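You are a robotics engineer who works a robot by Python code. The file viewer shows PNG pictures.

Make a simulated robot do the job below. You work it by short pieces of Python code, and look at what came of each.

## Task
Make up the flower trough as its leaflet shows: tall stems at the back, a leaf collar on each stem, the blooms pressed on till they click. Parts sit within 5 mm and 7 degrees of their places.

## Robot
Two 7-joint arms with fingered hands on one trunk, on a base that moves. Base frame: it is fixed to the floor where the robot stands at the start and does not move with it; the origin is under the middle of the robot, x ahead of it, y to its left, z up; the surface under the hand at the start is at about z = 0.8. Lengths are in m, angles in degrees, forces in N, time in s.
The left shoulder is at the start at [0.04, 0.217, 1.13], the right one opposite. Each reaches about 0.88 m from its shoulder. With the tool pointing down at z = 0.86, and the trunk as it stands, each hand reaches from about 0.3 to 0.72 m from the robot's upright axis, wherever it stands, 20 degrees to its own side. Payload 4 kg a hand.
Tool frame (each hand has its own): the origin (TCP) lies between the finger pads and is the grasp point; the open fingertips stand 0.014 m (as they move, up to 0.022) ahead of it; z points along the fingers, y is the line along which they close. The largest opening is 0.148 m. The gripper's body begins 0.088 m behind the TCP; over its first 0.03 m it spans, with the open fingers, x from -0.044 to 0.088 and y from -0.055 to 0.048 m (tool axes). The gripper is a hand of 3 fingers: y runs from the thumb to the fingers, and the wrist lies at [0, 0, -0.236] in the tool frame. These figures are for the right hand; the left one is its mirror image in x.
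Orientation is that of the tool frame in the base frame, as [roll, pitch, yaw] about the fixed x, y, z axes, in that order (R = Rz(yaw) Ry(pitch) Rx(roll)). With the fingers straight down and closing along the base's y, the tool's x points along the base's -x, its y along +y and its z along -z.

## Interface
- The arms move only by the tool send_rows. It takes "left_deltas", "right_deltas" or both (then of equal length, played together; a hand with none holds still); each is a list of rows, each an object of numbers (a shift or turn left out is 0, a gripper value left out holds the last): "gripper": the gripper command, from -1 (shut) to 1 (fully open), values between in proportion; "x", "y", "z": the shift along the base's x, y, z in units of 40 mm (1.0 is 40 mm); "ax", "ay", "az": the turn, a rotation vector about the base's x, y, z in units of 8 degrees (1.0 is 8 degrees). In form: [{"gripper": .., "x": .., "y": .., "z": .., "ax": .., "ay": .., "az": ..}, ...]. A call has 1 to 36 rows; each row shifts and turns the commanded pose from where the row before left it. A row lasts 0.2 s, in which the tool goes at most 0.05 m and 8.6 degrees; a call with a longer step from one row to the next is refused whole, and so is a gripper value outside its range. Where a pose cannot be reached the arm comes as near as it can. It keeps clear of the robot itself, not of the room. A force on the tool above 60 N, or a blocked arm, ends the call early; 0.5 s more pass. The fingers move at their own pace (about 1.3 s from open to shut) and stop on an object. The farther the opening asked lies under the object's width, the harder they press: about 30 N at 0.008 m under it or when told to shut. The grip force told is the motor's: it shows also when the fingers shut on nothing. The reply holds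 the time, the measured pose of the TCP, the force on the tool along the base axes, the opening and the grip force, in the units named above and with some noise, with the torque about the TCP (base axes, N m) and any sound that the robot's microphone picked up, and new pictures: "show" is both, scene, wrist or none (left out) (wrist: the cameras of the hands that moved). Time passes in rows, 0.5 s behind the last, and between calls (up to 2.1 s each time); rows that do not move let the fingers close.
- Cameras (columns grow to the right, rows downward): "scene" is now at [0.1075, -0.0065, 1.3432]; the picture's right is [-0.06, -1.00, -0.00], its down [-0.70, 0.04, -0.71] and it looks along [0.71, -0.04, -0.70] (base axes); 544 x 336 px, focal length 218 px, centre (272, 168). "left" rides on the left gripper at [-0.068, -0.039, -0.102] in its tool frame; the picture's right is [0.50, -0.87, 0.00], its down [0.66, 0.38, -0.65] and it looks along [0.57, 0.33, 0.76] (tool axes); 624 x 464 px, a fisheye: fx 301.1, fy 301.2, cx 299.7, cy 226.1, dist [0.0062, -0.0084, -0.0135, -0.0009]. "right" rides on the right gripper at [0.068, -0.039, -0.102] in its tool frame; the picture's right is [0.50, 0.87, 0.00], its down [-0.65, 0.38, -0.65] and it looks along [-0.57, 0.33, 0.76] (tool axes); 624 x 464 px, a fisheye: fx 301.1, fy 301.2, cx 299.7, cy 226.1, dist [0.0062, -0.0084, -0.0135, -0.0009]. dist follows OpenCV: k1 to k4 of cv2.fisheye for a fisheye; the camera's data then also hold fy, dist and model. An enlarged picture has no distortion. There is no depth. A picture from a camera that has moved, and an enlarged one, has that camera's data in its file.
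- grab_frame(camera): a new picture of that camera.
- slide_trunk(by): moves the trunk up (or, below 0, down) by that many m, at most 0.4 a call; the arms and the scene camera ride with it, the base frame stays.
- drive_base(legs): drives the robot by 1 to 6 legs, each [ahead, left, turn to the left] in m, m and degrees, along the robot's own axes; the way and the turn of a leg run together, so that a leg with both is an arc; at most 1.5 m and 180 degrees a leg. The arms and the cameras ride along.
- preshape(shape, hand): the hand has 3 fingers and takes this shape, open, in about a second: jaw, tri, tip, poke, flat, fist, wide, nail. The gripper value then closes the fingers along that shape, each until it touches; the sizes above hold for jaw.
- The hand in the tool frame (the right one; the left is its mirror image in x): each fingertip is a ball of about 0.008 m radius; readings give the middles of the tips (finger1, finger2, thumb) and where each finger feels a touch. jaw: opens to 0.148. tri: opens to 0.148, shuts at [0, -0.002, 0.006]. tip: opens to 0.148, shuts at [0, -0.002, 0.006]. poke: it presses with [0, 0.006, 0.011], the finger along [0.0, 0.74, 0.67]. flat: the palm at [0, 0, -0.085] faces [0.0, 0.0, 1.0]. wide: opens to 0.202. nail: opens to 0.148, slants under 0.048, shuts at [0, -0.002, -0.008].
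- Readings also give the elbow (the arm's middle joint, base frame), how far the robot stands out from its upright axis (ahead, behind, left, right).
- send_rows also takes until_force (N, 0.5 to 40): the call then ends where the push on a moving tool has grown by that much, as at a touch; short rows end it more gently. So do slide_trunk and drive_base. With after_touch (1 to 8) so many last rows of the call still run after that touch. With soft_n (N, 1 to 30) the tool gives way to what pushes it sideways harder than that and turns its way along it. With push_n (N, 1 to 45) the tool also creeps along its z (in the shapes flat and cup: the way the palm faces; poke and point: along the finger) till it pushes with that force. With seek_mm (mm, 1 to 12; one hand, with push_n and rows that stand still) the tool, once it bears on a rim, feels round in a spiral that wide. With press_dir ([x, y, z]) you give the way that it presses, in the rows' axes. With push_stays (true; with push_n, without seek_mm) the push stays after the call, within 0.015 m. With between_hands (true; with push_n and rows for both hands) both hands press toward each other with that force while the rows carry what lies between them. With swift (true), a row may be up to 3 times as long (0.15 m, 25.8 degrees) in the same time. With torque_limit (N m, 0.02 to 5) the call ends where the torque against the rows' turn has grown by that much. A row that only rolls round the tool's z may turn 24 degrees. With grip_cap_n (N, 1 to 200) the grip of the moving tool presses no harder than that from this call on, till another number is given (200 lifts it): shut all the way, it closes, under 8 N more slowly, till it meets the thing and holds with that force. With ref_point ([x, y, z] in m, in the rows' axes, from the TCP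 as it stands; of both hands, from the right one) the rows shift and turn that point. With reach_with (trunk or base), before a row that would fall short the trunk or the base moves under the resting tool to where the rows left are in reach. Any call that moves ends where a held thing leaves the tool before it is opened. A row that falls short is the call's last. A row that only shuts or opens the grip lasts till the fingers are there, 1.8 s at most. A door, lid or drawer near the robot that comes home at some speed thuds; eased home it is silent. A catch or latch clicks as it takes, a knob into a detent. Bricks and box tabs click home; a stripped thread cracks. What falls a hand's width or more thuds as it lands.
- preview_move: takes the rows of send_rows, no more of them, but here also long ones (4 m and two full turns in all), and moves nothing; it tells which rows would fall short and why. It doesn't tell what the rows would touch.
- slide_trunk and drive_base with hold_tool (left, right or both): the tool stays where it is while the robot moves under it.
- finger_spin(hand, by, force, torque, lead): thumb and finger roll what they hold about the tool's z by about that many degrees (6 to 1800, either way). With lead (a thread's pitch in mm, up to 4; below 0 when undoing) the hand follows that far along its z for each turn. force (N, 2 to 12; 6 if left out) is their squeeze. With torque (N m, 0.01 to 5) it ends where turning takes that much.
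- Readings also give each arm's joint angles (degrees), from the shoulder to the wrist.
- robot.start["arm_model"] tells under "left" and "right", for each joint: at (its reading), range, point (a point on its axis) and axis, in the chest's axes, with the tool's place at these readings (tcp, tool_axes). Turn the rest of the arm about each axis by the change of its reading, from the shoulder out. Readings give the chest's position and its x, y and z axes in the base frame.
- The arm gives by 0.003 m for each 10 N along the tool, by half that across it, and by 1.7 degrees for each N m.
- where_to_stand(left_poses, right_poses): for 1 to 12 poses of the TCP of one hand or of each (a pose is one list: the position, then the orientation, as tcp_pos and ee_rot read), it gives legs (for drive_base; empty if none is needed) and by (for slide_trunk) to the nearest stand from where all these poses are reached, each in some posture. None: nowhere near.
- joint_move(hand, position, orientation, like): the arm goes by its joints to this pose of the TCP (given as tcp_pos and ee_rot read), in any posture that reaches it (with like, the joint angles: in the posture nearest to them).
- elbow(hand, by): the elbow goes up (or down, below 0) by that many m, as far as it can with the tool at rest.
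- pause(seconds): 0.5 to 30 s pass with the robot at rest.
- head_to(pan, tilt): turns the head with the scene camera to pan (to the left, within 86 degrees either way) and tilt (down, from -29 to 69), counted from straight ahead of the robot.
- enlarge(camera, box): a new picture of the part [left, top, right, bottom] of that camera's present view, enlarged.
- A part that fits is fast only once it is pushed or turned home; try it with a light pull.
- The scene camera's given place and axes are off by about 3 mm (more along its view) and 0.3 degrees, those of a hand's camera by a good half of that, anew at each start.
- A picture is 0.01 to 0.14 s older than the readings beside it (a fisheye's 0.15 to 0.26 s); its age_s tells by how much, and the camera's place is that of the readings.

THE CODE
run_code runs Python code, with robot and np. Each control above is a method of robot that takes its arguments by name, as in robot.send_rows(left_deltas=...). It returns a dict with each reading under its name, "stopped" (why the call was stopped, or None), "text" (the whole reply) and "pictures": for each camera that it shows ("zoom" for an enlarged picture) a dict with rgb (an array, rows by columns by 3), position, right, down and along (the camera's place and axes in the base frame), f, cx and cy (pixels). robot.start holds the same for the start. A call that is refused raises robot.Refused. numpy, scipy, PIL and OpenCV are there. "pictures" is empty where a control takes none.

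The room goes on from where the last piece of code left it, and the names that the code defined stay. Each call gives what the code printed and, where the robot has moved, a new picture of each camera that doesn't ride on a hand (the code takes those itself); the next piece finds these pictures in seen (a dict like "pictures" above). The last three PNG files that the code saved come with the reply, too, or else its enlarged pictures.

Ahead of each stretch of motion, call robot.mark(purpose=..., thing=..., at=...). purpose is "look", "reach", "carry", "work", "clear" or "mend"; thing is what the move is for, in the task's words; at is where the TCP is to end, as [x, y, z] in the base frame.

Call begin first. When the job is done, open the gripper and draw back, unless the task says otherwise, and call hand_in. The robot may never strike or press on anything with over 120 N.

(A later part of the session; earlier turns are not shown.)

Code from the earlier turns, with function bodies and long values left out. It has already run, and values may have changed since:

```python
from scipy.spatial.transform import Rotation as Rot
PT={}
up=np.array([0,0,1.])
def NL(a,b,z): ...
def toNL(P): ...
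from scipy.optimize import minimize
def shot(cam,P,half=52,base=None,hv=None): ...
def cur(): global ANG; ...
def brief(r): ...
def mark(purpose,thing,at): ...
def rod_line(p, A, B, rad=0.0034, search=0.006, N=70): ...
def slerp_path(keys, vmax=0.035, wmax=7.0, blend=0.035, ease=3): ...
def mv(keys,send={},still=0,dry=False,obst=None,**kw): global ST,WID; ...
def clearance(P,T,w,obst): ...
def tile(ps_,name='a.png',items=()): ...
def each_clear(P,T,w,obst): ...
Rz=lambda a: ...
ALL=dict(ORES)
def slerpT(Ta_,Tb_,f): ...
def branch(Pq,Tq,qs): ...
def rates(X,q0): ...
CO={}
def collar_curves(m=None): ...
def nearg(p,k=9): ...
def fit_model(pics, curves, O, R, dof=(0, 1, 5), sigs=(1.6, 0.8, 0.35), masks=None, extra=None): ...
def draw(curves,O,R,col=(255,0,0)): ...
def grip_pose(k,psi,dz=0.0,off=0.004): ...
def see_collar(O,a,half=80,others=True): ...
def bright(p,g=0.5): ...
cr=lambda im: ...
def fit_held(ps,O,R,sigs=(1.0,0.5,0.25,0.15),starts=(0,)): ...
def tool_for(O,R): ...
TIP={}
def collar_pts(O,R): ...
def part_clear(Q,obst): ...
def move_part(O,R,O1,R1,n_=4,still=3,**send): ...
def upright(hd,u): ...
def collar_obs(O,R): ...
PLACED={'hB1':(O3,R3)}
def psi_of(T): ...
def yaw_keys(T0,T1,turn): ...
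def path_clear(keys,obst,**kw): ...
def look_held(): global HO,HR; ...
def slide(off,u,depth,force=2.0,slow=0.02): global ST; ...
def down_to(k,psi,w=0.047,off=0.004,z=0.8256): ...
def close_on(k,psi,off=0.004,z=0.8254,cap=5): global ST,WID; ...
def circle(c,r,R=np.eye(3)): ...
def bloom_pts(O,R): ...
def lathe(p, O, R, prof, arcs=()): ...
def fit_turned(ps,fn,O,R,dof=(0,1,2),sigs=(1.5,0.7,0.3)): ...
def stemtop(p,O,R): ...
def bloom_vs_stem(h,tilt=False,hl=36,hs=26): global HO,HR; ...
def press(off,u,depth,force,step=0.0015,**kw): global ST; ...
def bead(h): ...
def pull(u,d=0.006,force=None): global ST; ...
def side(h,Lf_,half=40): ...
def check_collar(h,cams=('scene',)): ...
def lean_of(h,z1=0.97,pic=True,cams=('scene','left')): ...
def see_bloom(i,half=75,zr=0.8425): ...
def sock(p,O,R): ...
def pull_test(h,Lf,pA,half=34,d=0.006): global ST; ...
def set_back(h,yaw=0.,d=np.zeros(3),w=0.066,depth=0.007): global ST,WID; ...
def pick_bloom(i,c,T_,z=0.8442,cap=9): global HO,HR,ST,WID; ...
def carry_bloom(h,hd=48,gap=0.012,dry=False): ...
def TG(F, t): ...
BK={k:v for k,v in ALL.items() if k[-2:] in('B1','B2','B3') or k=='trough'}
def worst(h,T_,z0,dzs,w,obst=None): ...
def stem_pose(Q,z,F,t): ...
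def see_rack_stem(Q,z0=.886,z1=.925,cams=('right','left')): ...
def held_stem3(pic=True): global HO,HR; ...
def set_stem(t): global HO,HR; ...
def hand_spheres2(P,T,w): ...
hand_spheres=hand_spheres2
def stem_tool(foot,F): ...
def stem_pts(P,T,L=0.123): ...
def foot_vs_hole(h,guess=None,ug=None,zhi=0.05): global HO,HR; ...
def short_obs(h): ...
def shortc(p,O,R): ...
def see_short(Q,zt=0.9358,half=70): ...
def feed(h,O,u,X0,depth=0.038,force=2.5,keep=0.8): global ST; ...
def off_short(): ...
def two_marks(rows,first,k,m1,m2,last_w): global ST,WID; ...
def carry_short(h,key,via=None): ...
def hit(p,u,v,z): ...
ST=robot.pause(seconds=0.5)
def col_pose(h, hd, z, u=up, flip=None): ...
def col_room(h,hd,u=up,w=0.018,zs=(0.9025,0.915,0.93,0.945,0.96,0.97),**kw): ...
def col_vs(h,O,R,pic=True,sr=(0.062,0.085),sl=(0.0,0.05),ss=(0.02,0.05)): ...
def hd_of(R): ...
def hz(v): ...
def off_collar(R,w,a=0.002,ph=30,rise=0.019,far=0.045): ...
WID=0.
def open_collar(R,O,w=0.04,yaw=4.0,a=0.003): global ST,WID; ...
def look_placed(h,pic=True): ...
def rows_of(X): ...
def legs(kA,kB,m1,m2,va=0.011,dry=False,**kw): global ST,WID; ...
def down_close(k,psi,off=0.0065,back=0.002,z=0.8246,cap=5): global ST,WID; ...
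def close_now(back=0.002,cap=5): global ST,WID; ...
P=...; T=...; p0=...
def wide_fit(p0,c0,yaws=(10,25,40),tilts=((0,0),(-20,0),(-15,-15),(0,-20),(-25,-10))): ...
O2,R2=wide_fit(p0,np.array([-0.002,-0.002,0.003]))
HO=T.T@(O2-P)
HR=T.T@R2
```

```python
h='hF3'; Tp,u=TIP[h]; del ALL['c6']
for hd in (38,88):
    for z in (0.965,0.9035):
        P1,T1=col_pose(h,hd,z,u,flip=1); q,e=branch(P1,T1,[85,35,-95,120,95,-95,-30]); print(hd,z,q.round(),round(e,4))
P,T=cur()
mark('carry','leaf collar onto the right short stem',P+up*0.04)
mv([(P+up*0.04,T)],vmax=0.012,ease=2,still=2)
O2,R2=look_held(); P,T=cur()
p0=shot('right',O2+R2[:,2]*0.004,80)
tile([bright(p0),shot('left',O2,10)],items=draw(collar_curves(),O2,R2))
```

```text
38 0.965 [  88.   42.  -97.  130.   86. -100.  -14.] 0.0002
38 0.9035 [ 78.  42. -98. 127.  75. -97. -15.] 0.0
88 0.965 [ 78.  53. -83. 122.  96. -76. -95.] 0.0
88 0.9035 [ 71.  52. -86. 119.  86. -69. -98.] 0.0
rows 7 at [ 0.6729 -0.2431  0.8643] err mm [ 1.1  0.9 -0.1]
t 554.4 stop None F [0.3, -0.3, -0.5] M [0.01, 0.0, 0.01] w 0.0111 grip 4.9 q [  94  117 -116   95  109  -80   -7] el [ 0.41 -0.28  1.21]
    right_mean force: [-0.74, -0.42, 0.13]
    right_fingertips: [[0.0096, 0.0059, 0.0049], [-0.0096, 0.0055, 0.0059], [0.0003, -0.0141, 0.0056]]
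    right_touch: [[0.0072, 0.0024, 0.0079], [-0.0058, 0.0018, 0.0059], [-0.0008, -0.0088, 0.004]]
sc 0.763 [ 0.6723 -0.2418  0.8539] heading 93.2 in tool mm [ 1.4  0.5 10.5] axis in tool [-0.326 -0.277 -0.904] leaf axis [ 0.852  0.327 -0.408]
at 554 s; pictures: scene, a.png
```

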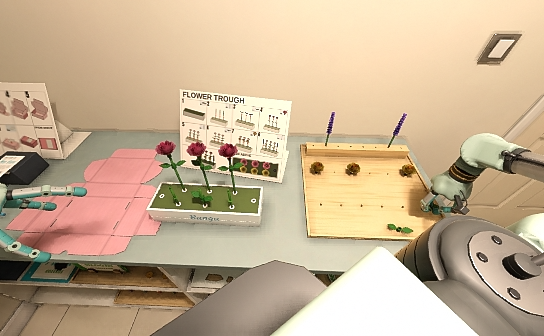

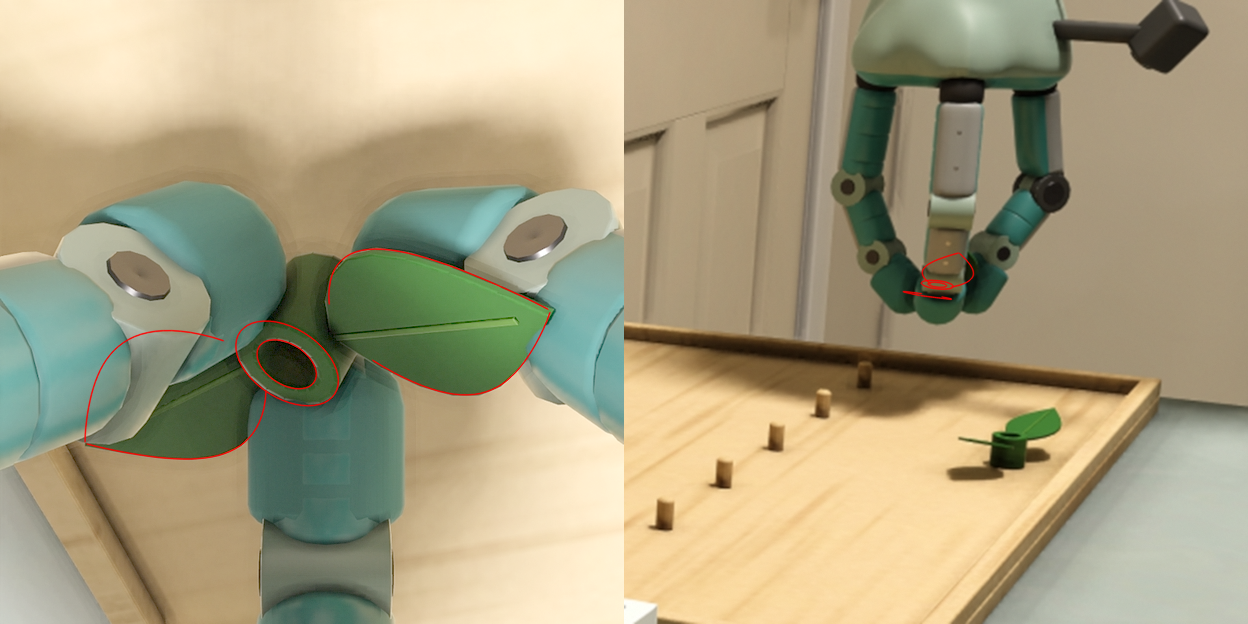

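```python
P,T=cur(); P1,T1=col_pose(h,38,Tp[2]+0.009,u,flip=1)
turn=(psi_of(T1)-psi_of(T))%360; yk=yaw_keys(T,T1,turn); print(turn)
Tm=lambda f,g:Rz(turn*f)@slerpT(T,Rz(-turn)@T1,g)
keys=[(NL(.70,-.16,.93),Tm(.12,0)),(NL(.72,.08,.97),Tm(.55,.1)),(NL(.675,.25,.99),Tm(.88,.6)),(P1+NL(-.012,-.035,.014),T1),(P1+up*0.005,T1),(P1,T1)]
WID=0.012; X=path_clear(keys,ALL,vmax=0.04,blend=0.03,ease=3); Q,rt,e=rates(X,ST['right_joint angles']); print(Q[::3].round(),rt.round(),e)
print([part_clear(collar_pts(x[0]+x[1]@HO,x[1]@HR),ALL) for x in X][-10:]); WID=0.
if Q[:,3].max()<139 and e<0.001:
    mark('carry','leaf collar onto the right short stem',P1)
    mv(keys,vmax=0.04,blend=0.03,ease=3,still=3)
    O2,R2=look_held(); off=col_vs(h,O2,R2)
```

```text
123.46112175269619
23 rows {'B3': (20.1, 23), 'floor': (39.3, 0), 'pegs': (35.4, 0), 'cB3': (16.2, 23), 'pB3': (11.7, 23), 'F3': (4.0, 23)}
[[  94.  116. -116.   94.  109.  -80.   -7.]
 [  91.  113. -106.  102.  113.  -89.   -3.]
 [  90.  105. -100.  113.  115.  -96.   -2.]
 [  90.   95.  -98.  118.  115. -100.   -4.]
 [  92.   82.  -97.  121.  116. -103.   -8.]
 [  92.   73.  -96.  128.  110. -102.  -11.]
 [  91.   62.  -94.  132.  105. -102.  -15.]
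 [  87.   48.  -93.  135.   91. -102.  -13.]] [1. 5. 5. 4. 5. 5. 2.] 5.306198186826308e-05
[(147, 'tray'), (147, 'leaflet'), (129, 'cB3'), (101, 'cB3'), (71, 'cB3'), (42, 'cB3'), (28, 'cB3'), (30, 'cB3'), (17, 'F3'), (6, 'F3')]
rows 26 at [0.6428 0.3788 0.9771] err mm [-1.   0.5  0.9]
t 560.5 stop None F [0.1, -0.2, -0.4] M [0.0, 0.03, -0.03] w 0.0117 grip 5.4 q [  85   44  -92  131   88 -101  -14] el [0.69 0.06 1.2 ]
    right_mean force: [0.29, 0.01, 0.01]
    right_fingertips: [[0.0101, 0.005, 0.0043], [-0.0107, 0.0055, 0.0063], [0.0001, -0.0151, 0.0057]]
    right_touch: [[0.0066, 0.001, 0.0076], [-0.0059, 0.0011, 0.0056], [-0.0001, -0.0093, 0.0051]]
sc 0.753 [0.6467 0.3807 0.9678] heading -140.8 in tool mm [ 1.2 -0.8 10.2] axis in tool [-0.361 -0.218 -0.907] leaf axis [ 0.856  0.309 -0.415]
   right r 3.50 sc 1.46 normal [ 1.   -0.06  0.01] miss mm 0.18
   left shift [-0.9 -0.4 -0.2] 0.36
   left r 3.25 sc 1.95 normal [-0.91 -0.41 -0.01] miss mm 0.27
   scene shift [0. 0. 0.] 0.0
   scene r 3.60 sc 0.93 normal [ 0.31 -0.95 -0.02] miss mm -0.21
   stem axis minus collar bottom (n,l) mm [-0.07  0.07  0.  ] resid [-0.25 -0.24  0.12] gap 10.5 collar tilt vs stem [-3.   2.1]
at 560 s; pictures: scene, a.png
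```

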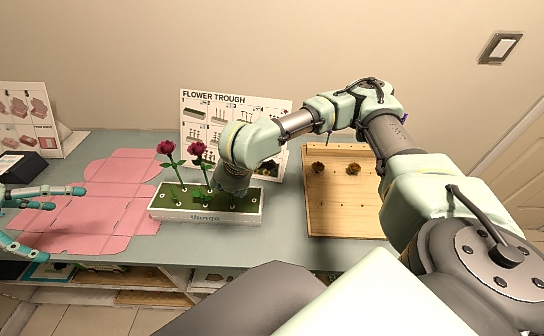

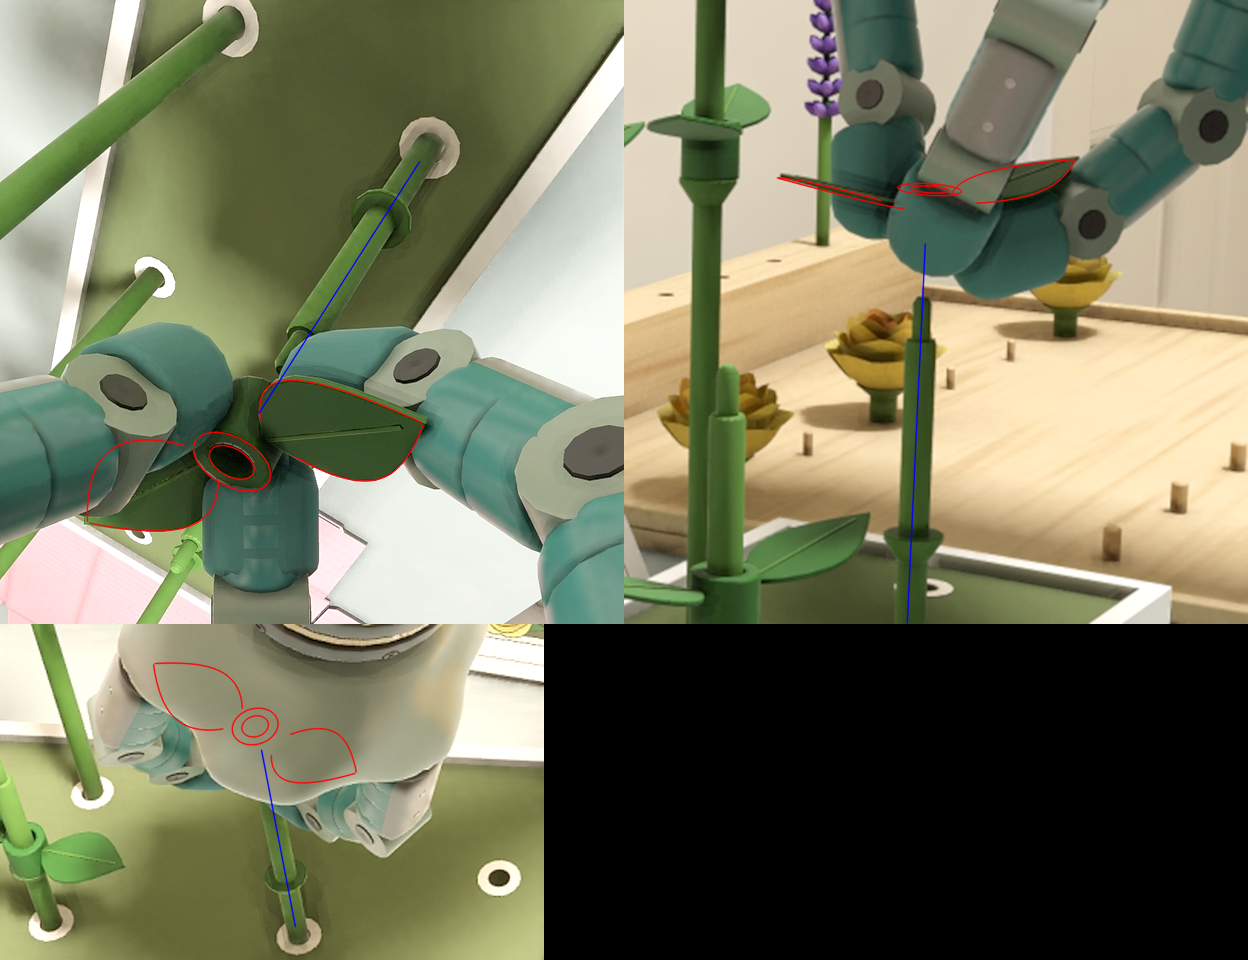

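```python
off=col_vs(h,O2,R2,sr=(0.012,0.045),ss=(0.06,0.085))
pr=shot('right',O2-up*0.02,100); a,b,r_,sc,w=rod_line(pr,Tp-u*0.085,Tp-u*0.012,0.0034,0.005); c=np.cross(a-pr['position'],b-pr['position']); c/=np.linalg.norm(c); print(toNL(c),np.degrees(c@u),(c@(pr['position']-O2))*1e3,r_,sc, toNL(pr['position']))
```

```text
right r 3.55 sc 1.55 normal [ 1.   -0.06  0.01] miss mm 0.36
   left shift [-1.  -0.4 -0.2] 0.34
   left r 3.30 sc 1.96 normal [-0.91 -0.41 -0.01] miss mm 0.40
   scene shift [0. 0. 0.] 0.0
   scene r 3.55 sc 1.30 normal [ 0.31 -0.95 -0.02] miss mm 0.14
   stem axis minus collar bottom (n,l) mm [ 0.02 -0.3   0.  ] resid [-0.32 -0.29  0.15] gap 10.5 collar tilt vs stem [-3.   2.1]
[ 0.9976 -0.0691  0.0002] -0.2746955055310378 0.5677984796955848 0.003500000000000001 1.4291933679687125 [0.6399 0.2746 1.0581]
at 560 s; pictures: a.png
```

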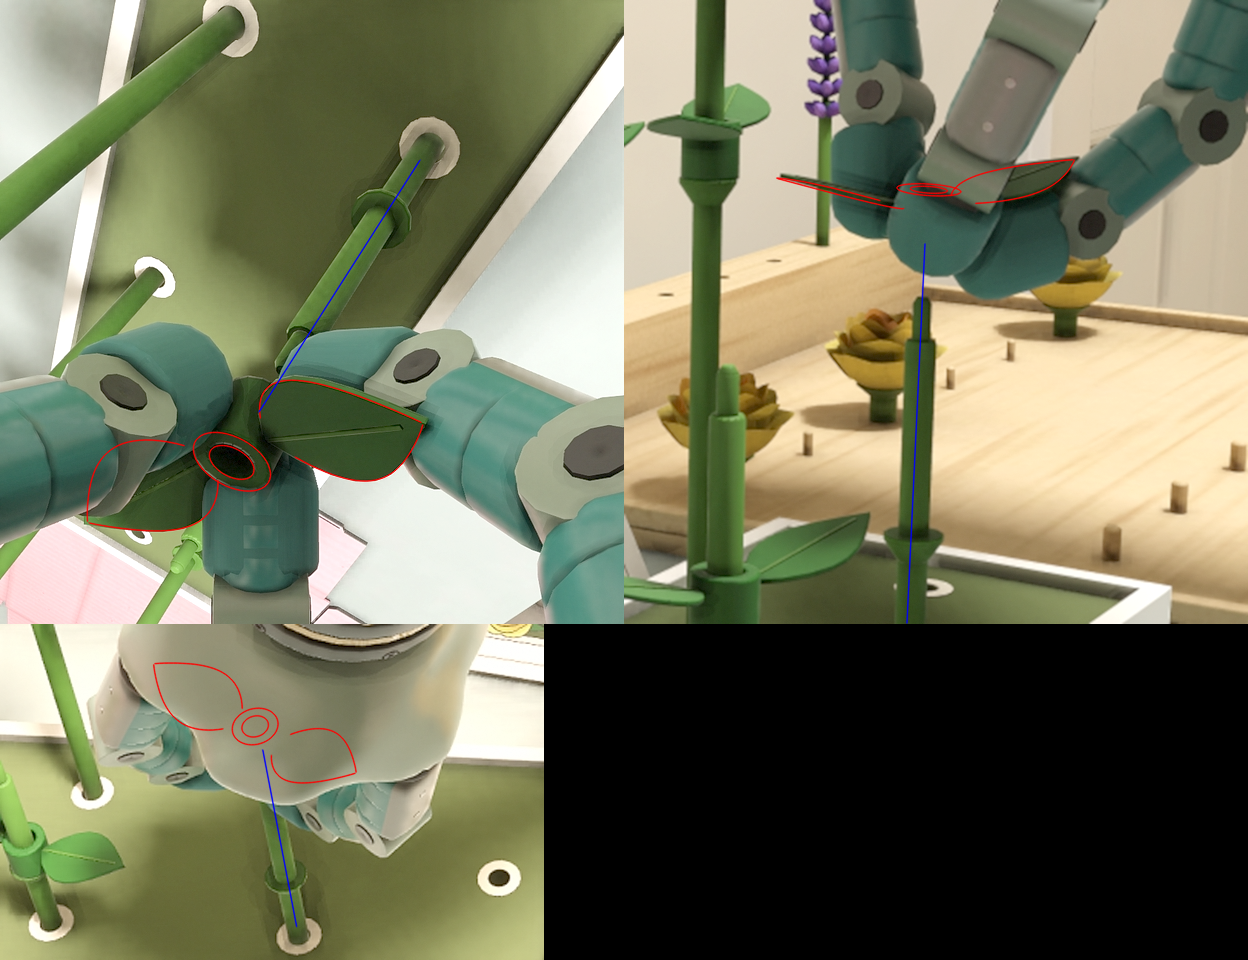

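```python
print(toNL(cur()[0]),h,WID)
move_part(O2,R2,O2+off-u*0.007,upright(hd_of(R2),u),n_=3,still=3)
O2,R2=look_held(); off=col_vs(h,O2,R2,sr=(0.02,0.05),ss=(0.06,0.085))
col_room(h,39,u,w=0.012,flip=1); col_room(h,88,u,w=0.012,flip=1)
```

```text
[0.6428 0.3788 0.9771] hF3 0.0
at [0.6417 0.3779 0.969 ] err mm [-1.7  0.2 -1.3] deg [-0.2   0.11  0.01]
t 561.7 stop None F [-0.2, 0.7, -0.4] M [-0.01, 0.0, -0.02] w 0.0118 grip 5.1 q [ 82  46 -90 130  87 -97 -18] el [0.69 0.04 1.19]
    right_mean force: [0.07, 0.26, 0.2]
    right_fingertips: [[0.0101, 0.005, 0.0043], [-0.0107, 0.0055, 0.0063], [0.0001, -0.0151, 0.0057]]
    right_touch: [[0.006, 0.0008, 0.0077], [-0.0064, 0.0012, 0.0055], [0.0003, -0.0089, 0.0046]]
sc 0.744 [0.6451 0.3807 0.959 ] heading -141.1 in tool mm [ 0.8 -0.5 10.9] axis in tool [-0.353 -0.213 -0.911] leaf axis [ 0.858  0.316 -0.406]
   right r 3.45 sc 1.58 normal [ 1.   -0.01  0.01] miss mm -0.19
   left shift [-3.  -0.9 -2.2] 0.37
   left r 3.30 sc 1.80 normal [-0.91 -0.41 -0.01] miss mm 0.81
   scene shift [0.  2.1 0.6] 0.07
   scene r 3.55 sc 1.36 normal [ 0.31 -0.95 -0.02] miss mm -1.44
   stem axis minus collar bottom (n,l) mm [-0.75  1.02  0.  ] resid [-0.57 -0.54  0.24] gap 1.7 collar tilt vs stem [-0.3 -0.2]
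hF3 39 psi 148 wrist lean (n,l) [-16. -19.] [(19, 'B3'), (16, 'cB3'), (10, 'cB3'), (14, 'cB3'), (16, 'pB3'), (10, 'pB3')]
hF3 88 psi -163 wrist lean (n,l) [  3. -24.] [(3, 'cB3'), (-1, 'cB3'), (-8, 'cB3'), (-9, 'pB3'), (-9, 'pB3'), (-10, 'pB3')]
at 562 s; pictures: scene, a.png
```

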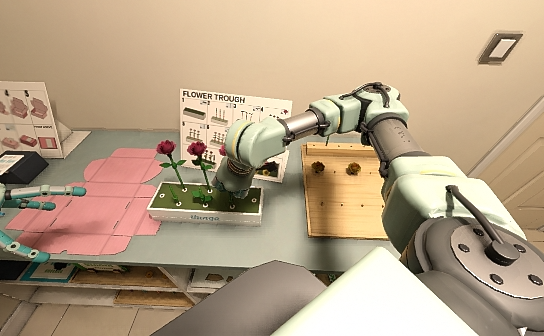

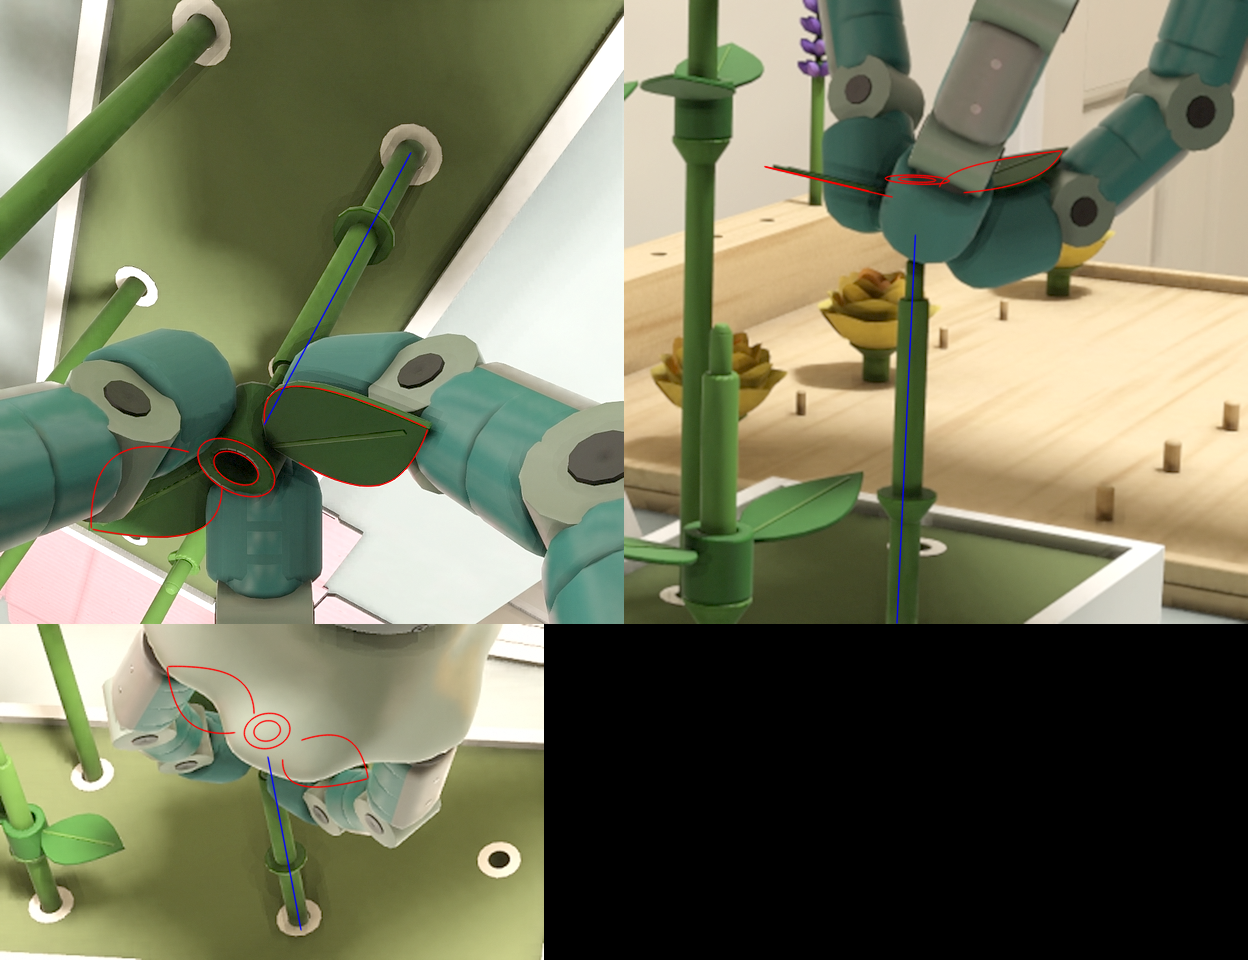

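```python
mark('work','slide the leaf collar down the right short stem',cur()[0]-u*0.054)
slide(np.zeros(3),u,0.054,force=2.0)
O2,R2=look_held()
pr=shot('right',O2-up*0.0,100); pl=shot('left',O2+up*0.02,40); ps=shot('left',O2+up*0.08,80)
tile([bright(pr,0.6),bright(pl,0.7),bright(ps,0.7)],items=draw(collar_curves(),O2,R2))
```

```text
moved mm [  2.23   0.4  -53.17] z 0.9158
t 565.4 stop None F [-0.1, 0.3, 0.7] M [0.02, 0.0, -0.02] w 0.0113 grip 5.4 q [ 75  45 -92 128  77 -93 -20] el [0.68 0.04 1.15]
    right_fingertips: [[0.0104, 0.0046, 0.0059], [-0.0107, 0.0055, 0.0063], [0.0001, -0.0151, 0.0057]]
    right_touch: [[0.0074, 0.0013, 0.0077], [-0.0065, 0.0012, 0.0051], [0.0003, -0.0094, 0.0047]]
sc 0.580 [0.6458 0.3798 0.906 ] heading -136.1 in tool mm [2.1 0.6 9.8] axis in tool [-0.394 -0.236 -0.888] leaf axis [ 0.868  0.223 -0.444]
at 566 s; pictures: scene, a.png
```

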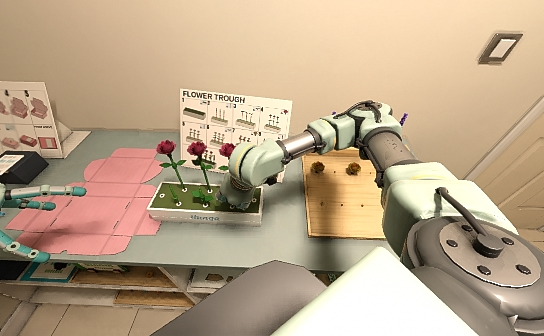

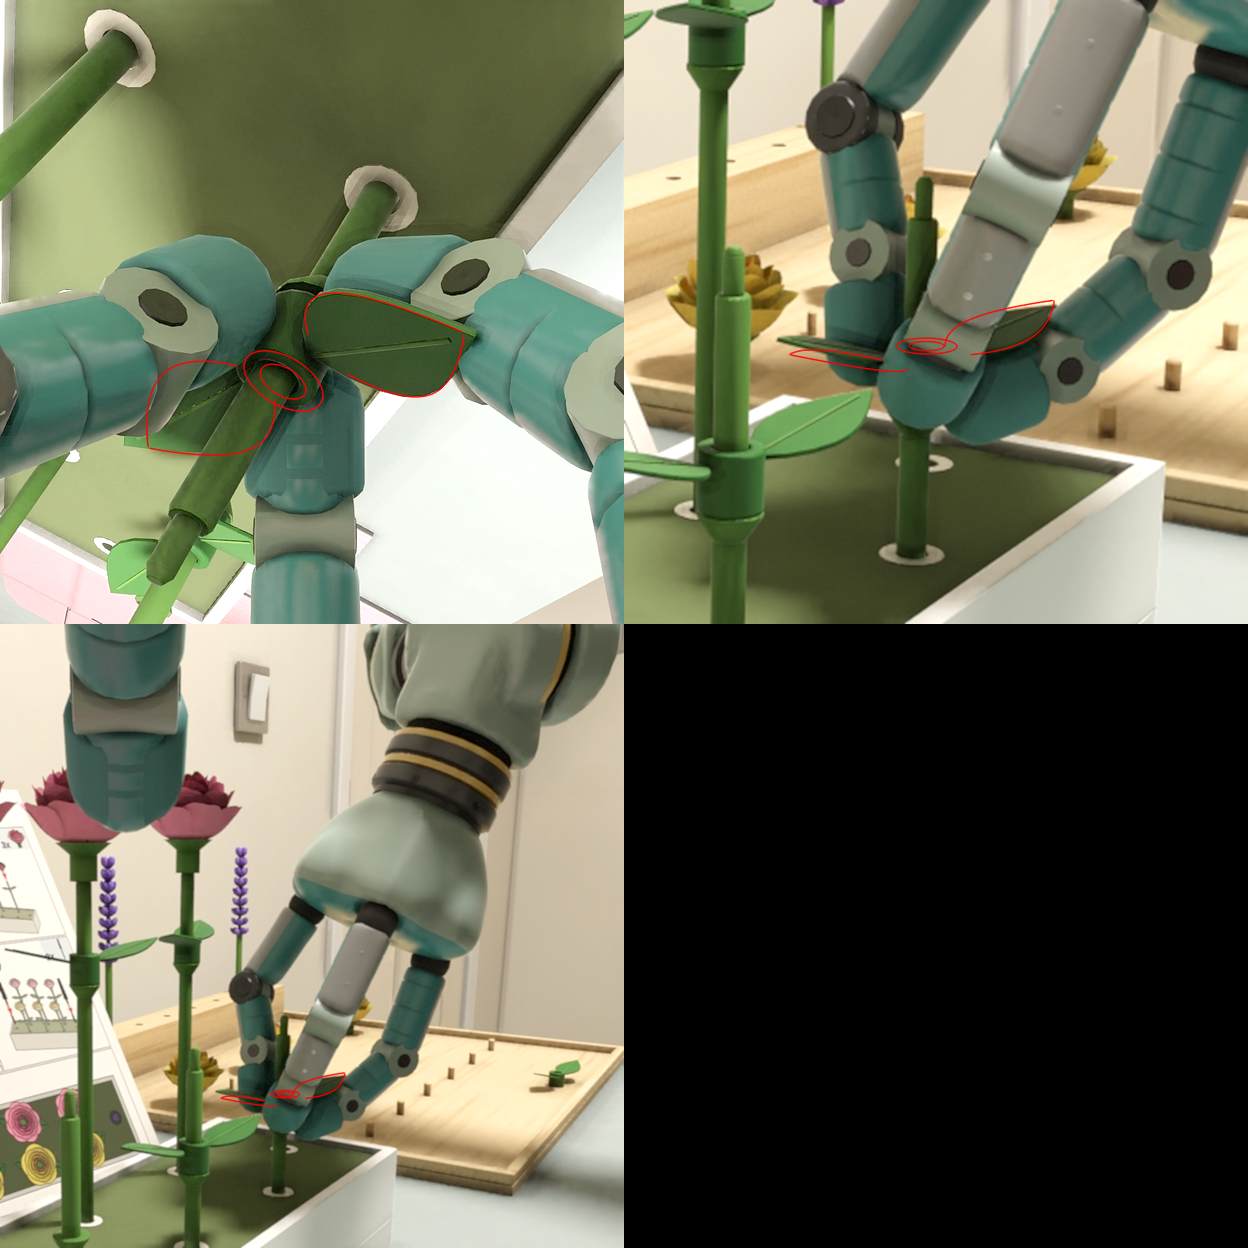

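```python
P,T=cur()
a=np.array([-0.353,-0.213,-0.911]); x=np.array([0.858,0.316,-0.406]); x-=a*(a@x); x/=np.linalg.norm(x)
p0=shot('right',O2+up*0.004,80); O2,R2=fit_held([p0],P+T@np.array([.0008,-.0005,.0109]),T@np.c_[x,np.cross(a,x),a],sigs=(0.5,0.25,0.15),starts=(0,-0.002,0.002)); HO=T.T@(O2-P); HR=T.T@R2
tile([bright(p0,0.6)],items=draw(collar_curves(),O2,R2))
Of=np.r_[O2[:2],0.9030]
def tw_pose(hd,ln): 
    ut=up+NL(-np.radians(ln),-0.015,0); ut/=np.linalg.norm(ut); return tool_for(Of+up*0.001,upright(hd-180,ut))
NB={k:ALL[k] for k in ('B3','cB3','pB3','cF2','F2','trough','B2','cB2')}
for hd,ln in ((55,2),(70,3),(80,4),(88,4),(88,6)):
    print(hd,ln,clearance(*tw_pose(hd,ln),0.012,NB),clearance(*tw_pose(hd,ln),0.024,NB))
```

```text
sc 0.652 [0.6473 0.3801 0.9065] heading -140.5 in tool mm [ 1.5 -0.8  9.9] axis in tool [-0.337 -0.236 -0.911] leaf axis [ 0.864  0.308 -0.399]
55 2 (0.01152073743889008, 'B3', [0.0, -46.0, -41.0]) (0.00849312545053255, 'B3', [0.0, -50.0, -42.0])
70 3 (0.006967902280274431, 'B3', [0.0, -46.0, -41.0]) (0.003366582295951417, 'B3', [0.0, -50.0, -42.0])
80 4 (0.007394165696226832, 'B3', [0.0, -46.0, -41.0]) (0.0044085310400366175, 'B3', [0.0, -50.0, -42.0])
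88 4 (0.008503591229792534, 'cB3', [0.0, -44.0, -53.0]) (0.005948157768352616, 'cB3', [0.0, -47.0, -54.0])
88 6 (0.009719272369310042, 'cB3', [0.0, -44.0, -53.0]) (0.006703329553389761, 'cB3', [0.0, -47.0, -54.0])
at 566 s; pictures: a.png
```

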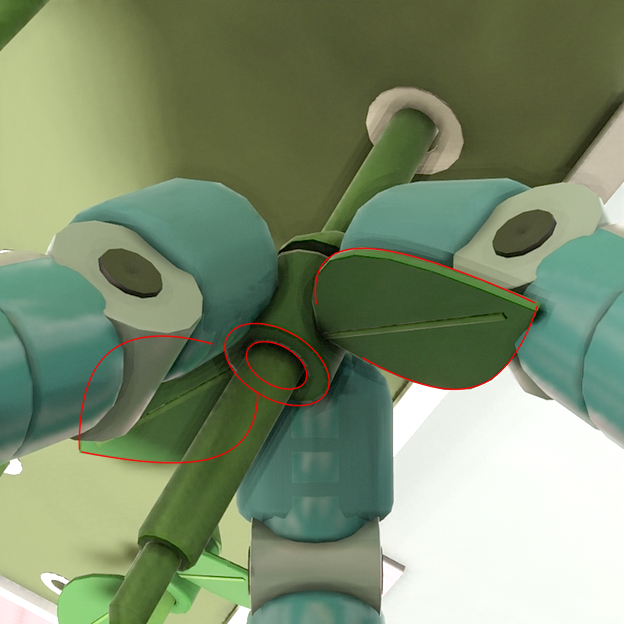

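```python
from scipy.spatial import cKDTree
def quick_obs(obst):
    return [(k,cKDTree(v[0]),v[1]) for k,v in obst.items()]
def qclear(P,T,w,QO):
    S,R_=hand_spheres(P,T,w); return np.array([(t.query(S)[0]-R_).min()-r for k,t,r in QO])
def exit_search(P0,T0,w0,Oc,Rc,obst,x0,wk=0.04,iters=1500):
    own={'col':collar_obs(Oc,Rc),'stem':(np.array([Oc+up*s for s in np.linspace(-0.034,0.055,40)]),0.0035)}
    QO=quick_obs({**own,**obst}); c0=P0+T0[:,2]*0.006
    def keys_(x):
        ks=[]
        for j in range(3):
            v=x[6*j:6*j+6]; Tk=Rot.from_rotvec(NL(*v[3:6]),degrees=True).as_matrix()@T0; ks.append((c0+NL(*v[:3])*1e-3-Tk[:,2]*0.006,Tk,wk))
        return ks
    def cl(x):
        ks=[(P0,T0,w0)]+keys_(x); out=[]
        for j,(a,b) in enumerate(zip(ks,ks[1:])):
            for f in ((0.35,0.55,0.8,1) if j==0 else (.2,.4,.6,.8,1)):
                c=qclear(a[0]*(1-f)+b[0]*f,slerpT(a[1],b[1],f),a[2]*(1-f)+b[2]*f,QO)
                if j==0: c[0]+=0.004*(1-f)
                c[:2]+=0.003; out.append(c)
        return np.array(out)*1e3
    def f(x):
        c=cl(x); return np.log(np.exp(-c/1.0).sum())+0.0004*((x-x0)**2).sum()
    s=minimize(f,x0,method='L-BFGS-B',options=dict(eps=0.2,maxiter=60)); c=cl(s.x); c[:,:2]-=3
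    print(s.x.reshape(3,6).round(1)); print([k for k,_,_ in QO]); print(c.min(0).round(1)); print(c[:,0].round(1)); return keys_(s.x),s.x
P8,T8=tw_pose(88,4)
x0=np.array([-5,-1,1,0,-8,-20, -7,-1,20,0,-14,-28, -40,-15,40,0,-14,-35.])
ks,xs=exit_search(P8,T8,0.014,Of,upright(88,up),NB,x0)
```

```text
[[  6.  -12.1  -4.9   9.9 -17.  -13.5]
 [-10.6 -20.5  27.4   3.4 -10.9 -28.3]
 [-36.6 -22.4  41.3   1.2 -13.3 -38.5]]
['col', 'stem', 'B3', 'cB3', 'pB3', 'cF2', 'F2', 'trough', 'B2', 'cB2']
[ 2.9  3.5  8.9  9.7 30.6 39.1 72.1  7.5 72.3 45.2]
[ 2.9  5.1  5.   4.6  5.1  5.8  8.1 10.5 15.7 20.9 26.5 31.9 35.3 39.2]
at 566 s; pictures: none, as the robot has not moved
```

```python
Of=np.r_[O2[:2],0.9038]
keys=[tw_pose(55,2),tw_pose(70,3.2),tw_pose(88,3.5)]
mark('work','turn the leaf collar to the leaflet direction',keys[-1][0])
mv(keys,wmax=6,blend=0.005,ease=2,still=3)
O2,R2=look_held()
pr=shot('right',O2-up*0.0,100); pl=shot('left',O2+up*0.02,40); ps=shot('left',O2+up*0.08,80); p4=shot('scene',O2+up*0.01,34)
tile([bright(pr,0.6),bright(pl,0.7),bright(ps,0.7),p4],items=draw(collar_curves(),O2,R2))
```

```text
rows 13 at [0.6449 0.3761 0.914 ] err mm [-0.6 -0.4 -0. ]
t 568.5 stop None F [0.2, 0.3, -0.7] M [0.0, -0.01, -0.01] w 0.0105 grip 5.4 q [ 75  52 -90 120  86 -70 -93] el [ 0.68 -0.    1.17]
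    right_mean force: [-0.17, 0.12, -0.02]
    right_fingertips: [[0.0104, 0.0046, 0.0059], [-0.0107, 0.0055, 0.0063], [0.0001, -0.0151, 0.0057]]
    right_touch: [[0.0066, 0.0006, 0.0091], [-0.0052, 0.0012, 0.0056], [0.0005, -0.0102, 0.0048]]
sc 0.646 [0.6438 0.3827 0.9017] heading -94.0 in tool mm [-1.4  0.6 14. ] axis in tool [-0.325 -0.212 -0.921] leaf axis [ 0.858  0.343 -0.382]
at 569 s; pictures: scene, a.png
```

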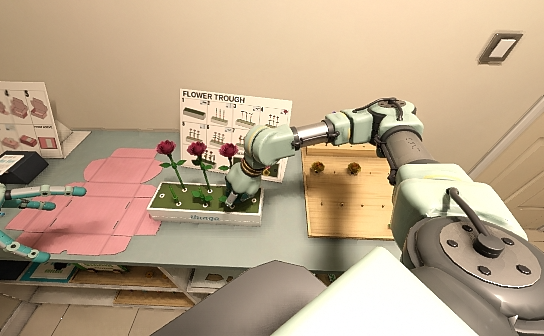

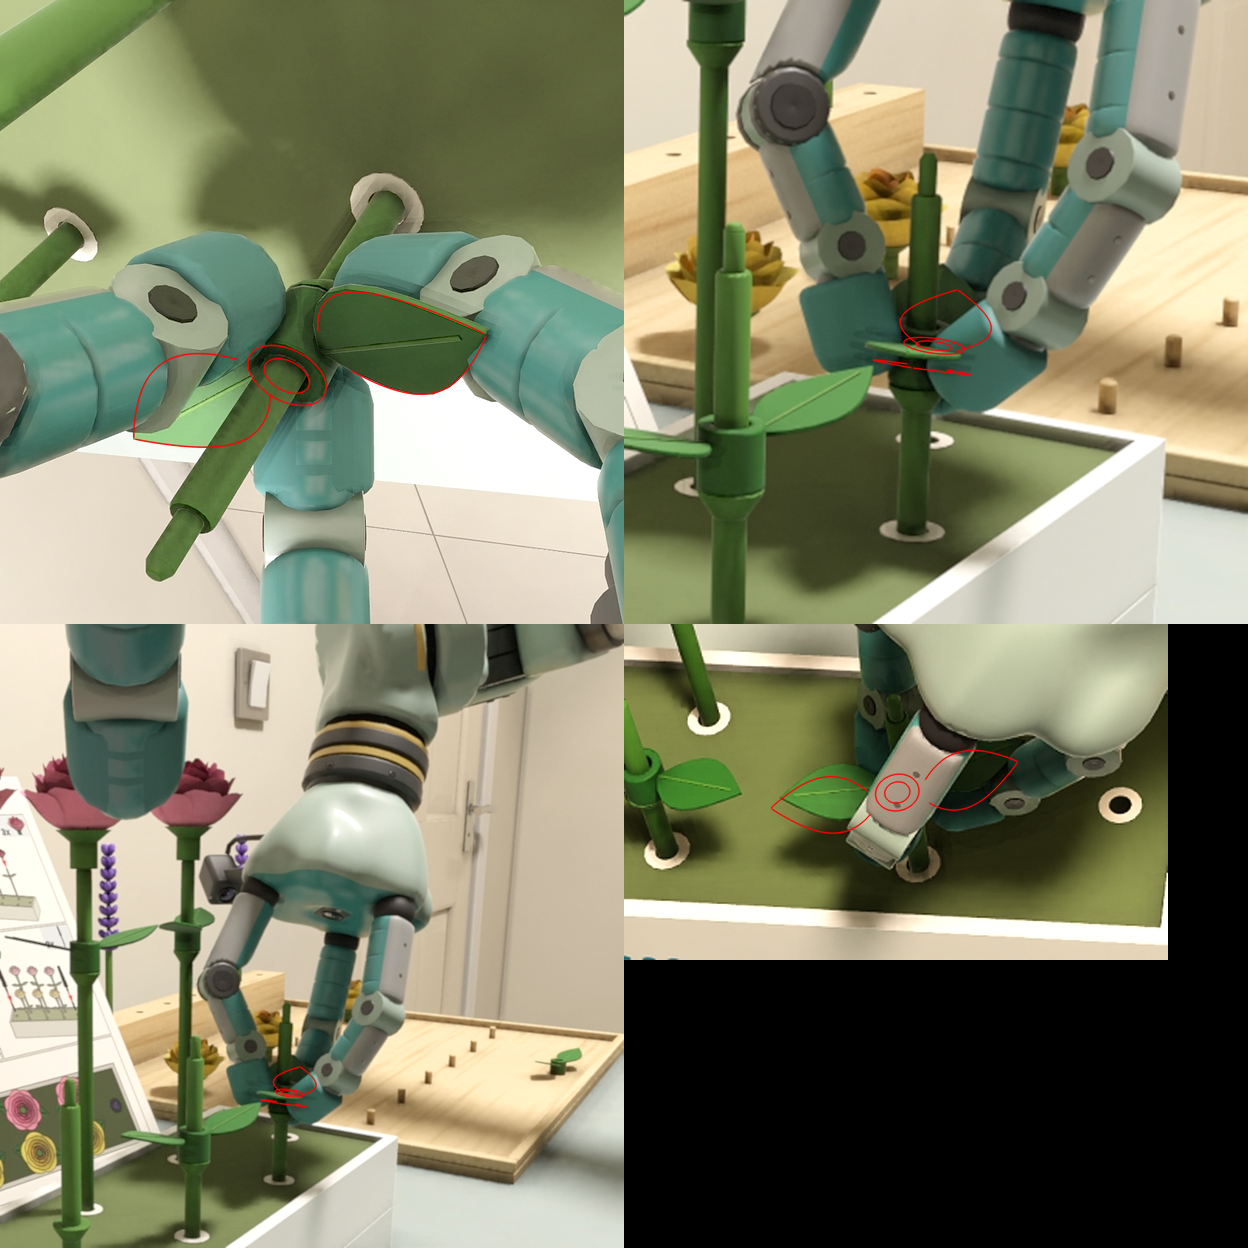

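```python
P,T=cur(); Oc=P+T@np.array([.0012,-.0007,.0105]); print(toNL(Oc))
ks,xs=exit_search(P,T,0.014,Oc-up*0.001,upright(87,up),NB,xs)
WID=0.014
XA=slerp_path([(P,T,WID)]+ks,vmax=0.009,wmax=6,blend=0.006,ease=2); rA=rows_of(XA); print(len(rA),robot.preview_move(right_deltas=rA)['text'][:60]); Q,rt,e=rates(XA,ST['right_joint angles']); print(Q[::3].round(),e)
mark('clear','leaf collar on the right short stem',XA[-1][0])
ST=robot.send_rows(right_deltas=rA+[{}]); WID=0.04; brief(ST)
PLACED['hF3']=(np.r_[PT['hF3'][:2],0.9025],upright(87,up))
O2,R2=look_placed('hF3')
```

```text
[0.6464 0.3802 0.9043]
[[  5.7 -12.2  -5.1  10.  -17.  -13.5]
 [-10.6 -20.6  27.4   3.4 -10.9 -28.3]
 [-36.6 -22.4  41.3   1.2 -13.3 -38.5]]
['col', 'stem', 'B3', 'cB3', 'pB3', 'cF2', 'F2', 'trough', 'B2', 'cB2']
[ 2.9  3.6  9.2  9.6 31.1 39.4 72.6  7.8 73.  45.9]
[ 2.9  5.2  5.   4.6  5.3  6.5  7.9 10.3 15.4 20.6 26.2 32.  35.5 39.4]
13 every row is in reach
right fingertips at the last pose, as 
[[  75.   52.  -90.  119.   87.  -70.  -94.]
 [  69.   54.  -90.  129.   63.  -75.  -74.]
 [  65.   51.  -89.  136.   56.  -91.  -52.]
 [  71.   47.  -88.  138.   72. -105.  -34.]
 [  76.   40.  -93.  141.   84. -123.   -8.]] 0.0006267204570552284
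t 571.5 stop None F [0.2, 0.9, -1.5] M [0.03, 0.01, 0.03] w 0.0416 grip 0.1 q [  78   38  -95  142   87 -126   -2] el [0.69 0.09 1.16]
    right_fingertips: [[0.0241, 0.0141, 0.0058], [-0.0248, 0.0143, 0.005], [-0.0001, -0.0289, 0.0067]]
sc 0.817 [0.6467 0.3802 0.9063] heading 92.5 in tool mm [ -5.2 -10.8  66.4] axis in tool [-0.211 -0.52  -0.828] leaf axis [-0.945  0.324  0.038]
at 572 s; pictures: scene, a.png
```

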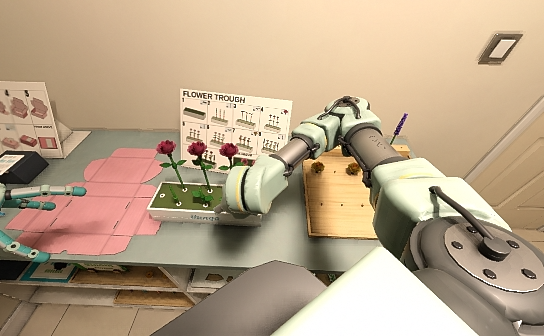

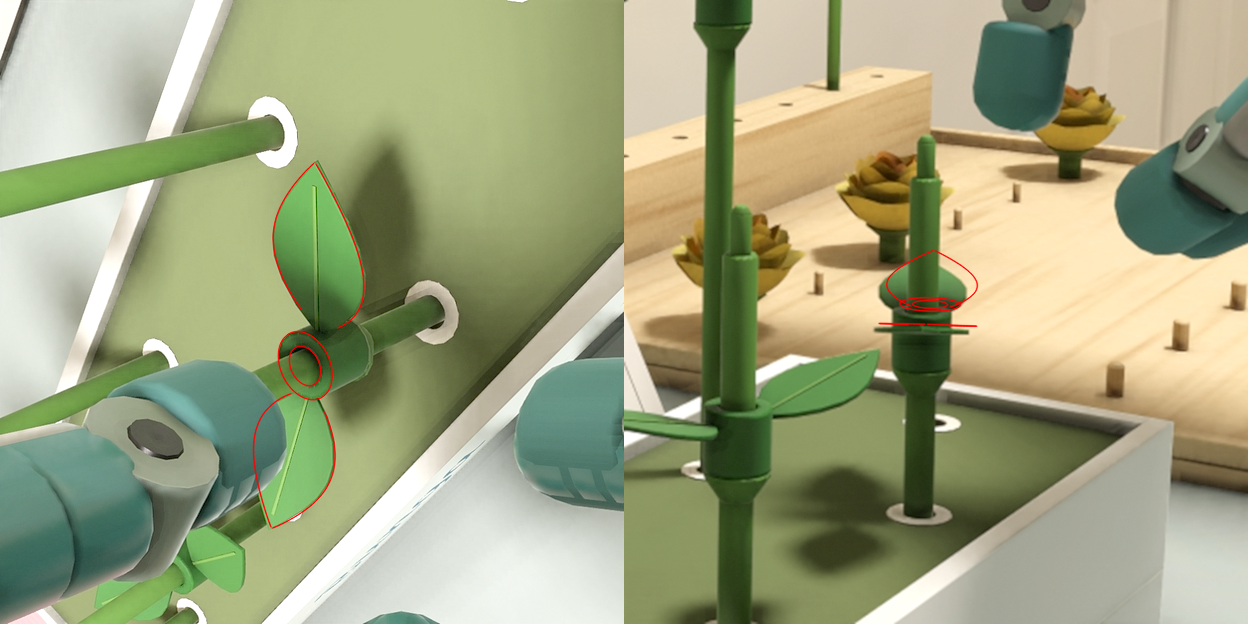

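```python
PLACED['hF3']=(np.r_[PT['hF3'][:2],0.9025],upright(93,up)); ALL['cF3']=collar_obs(*PLACED['hF3'])
ALL['frim']=(np.array([NL(n_,l_,0.817) for n_ in (.5875,.5905,.5935) for l_ in np.arange(-.3,.13,.003)]),0.0005)
P,T=cur(); Pg,Tg=grip_pose('c4',-35,0,0.0075); Pg[2]=0.8254
turn=-((psi_of(T)-psi_of(Tg))%360); print(psi_of(T),turn)
Tm=lambda f,g:Rz(turn*f)@slerpT(T,Rz(-turn)@Tg,g)
keys=[(NL(.63,.30,.975),Tm(.06,.45),0.04),(NL(.68,.20,.97),Tm(.25,.9),0.036),(NL(.69,.08,.95),Tm(.5,1),0.032),(NL(.67,-.04,.92),Tm(.75,1),0.032),(Pg+up*0.05,Tg,0.032),(Pg+up*0.028,Tg,0.032)]
X=path_clear(keys,ALL,vmax=0.04,wmax=8.2,blend=0.03,ease=2); Q,rt,e=rates(X,ST['right_joint angles']); print(Q[::3].round(),Q[-1].round(),rt.round(),e)
print(robot.preview_move(right_deltas=rows_of(X))['text'])
for w,off in ((0.03,0.007),(0.031,0.008),(0.032,0.0085)):
    Pq,Tq=grip_pose('c4',-35,0,off); Pq[2]=0.8254; print(w,off,{a:b for a,b in each_clear(Pq,Tq,w,ALL).items() if b<12})
```

```text
159.3547534264356 -194.5551431223386
27 rows {'floor': (28.6, 27), 'F3': (14.9, 0), 'c4': (16.9, 27), 'frim': (22.4, 27)}
[[  77.   38.  -95.  141.   86. -125.   -4.]
 [  84.   48.  -90.  136.  105. -117.   -8.]
 [  85.   58.  -89.  130.  113. -112.   -4.]
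 [  85.   68.  -89.  124.  118. -108.    2.]
 [  84.   78.  -90.  124.  117. -104.   15.]
 [  82.   87.  -91.  124.  115.  -99.   27.]
 [  80.   97.  -94.  124.  111.  -93.   40.]
 [  78.  105.  -97.  122.  107.  -85.   52.]
 [  76.  111. -103.  120.  103.  -77.   65.]
 [  77.  113. -112.  116.   97.  -67.   74.]] [  77.  113. -112.  116.   97.  -67.   74.] [3. 4. 4. 3. 8. 4. 5.] 5.173233985364434e-05
every row is in reach
right fingertips at the last pose, as now bent (base frame): [[0.558, -0.348, 0.846], [0.53, -0.388, 0.847], [0.51, -0.344, 0.846]]
0.03 0.007 {'floor': 1.0, 'c4': -1.4, 'frim': 1.0}
0.031 0.008 {'floor': 1.4, 'c4': -0.2, 'frim': 1.5}
0.032 0.0085 {'floor': 1.4, 'c4': -0.1, 'frim': 1.5}
at 572 s; pictures: scene
```

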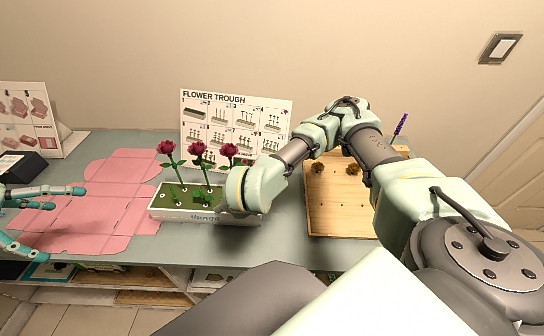

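```python
mark('reach','last leaf collar',Pg)
mv(keys,vmax=0.04,wmax=8.2,blend=0.03,ease=2,still=2)
CO['c4']=see_collar(*CO['c4'],others=False)
pc,Oc,Rc=check_collar('hF3'); pc2,_,_=check_collar('hF2'); lean_of('hF3',0.945,pic=False); lean_of('hF2',0.945,pic=False)
pr=shot('right',CO['c4'][0]+up*0.012,90)
tile([pr,shot('left',CO['c4'][0]+up*0.02,14),pc],items=draw(collar_curves(),CO['c4'][0],Rz(CO['c4'][1]))+draw(collar_curves(),Oc,Rc)+[([NL(.5935,-.2,.817),NL(.5935,-.08,.817)],(0,0,255))])
```

```text
rows 29 at [ 0.6276 -0.1457  0.8531] err mm [ 1.  -1.8 -0.3]
t 578.3 stop None F [-0.3, 0.6, 1.2] M [-0.02, -0.01, -0.01] w 0.0322 grip 0.1 q [  76  114 -112  117   96  -66   74] el [ 0.43 -0.28  1.25]
    right_mean force: [0.09, 0.01, -0.34]
    right_fingertips: [[0.0207, 0.0123, 0.0063], [-0.02, 0.0116, 0.0059], [0.0002, -0.0238, 0.0059]]
collar [ 0.6197 -0.1453  0.81  ] 54.5 sc 0.99 in tool mm [-1.6 -7.7 43.1] yaw in tool 0.4
hF3 collar [0.6497 0.3793 0.9025] heading 91.4 sc 0.94
hF2 collar [0.649  0.4665 0.9031] heading 50.3 sc 0.89
hF3 lean (n,l) deg [ 1.64 -2.24] offset at hole [ 0.5 -0.4  0. ]
hF2 lean (n,l) deg [ 0.24 -0.42] offset at hole [-0.2 -0.2  0. ]
at 578 s; pictures: scene, a.png
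```

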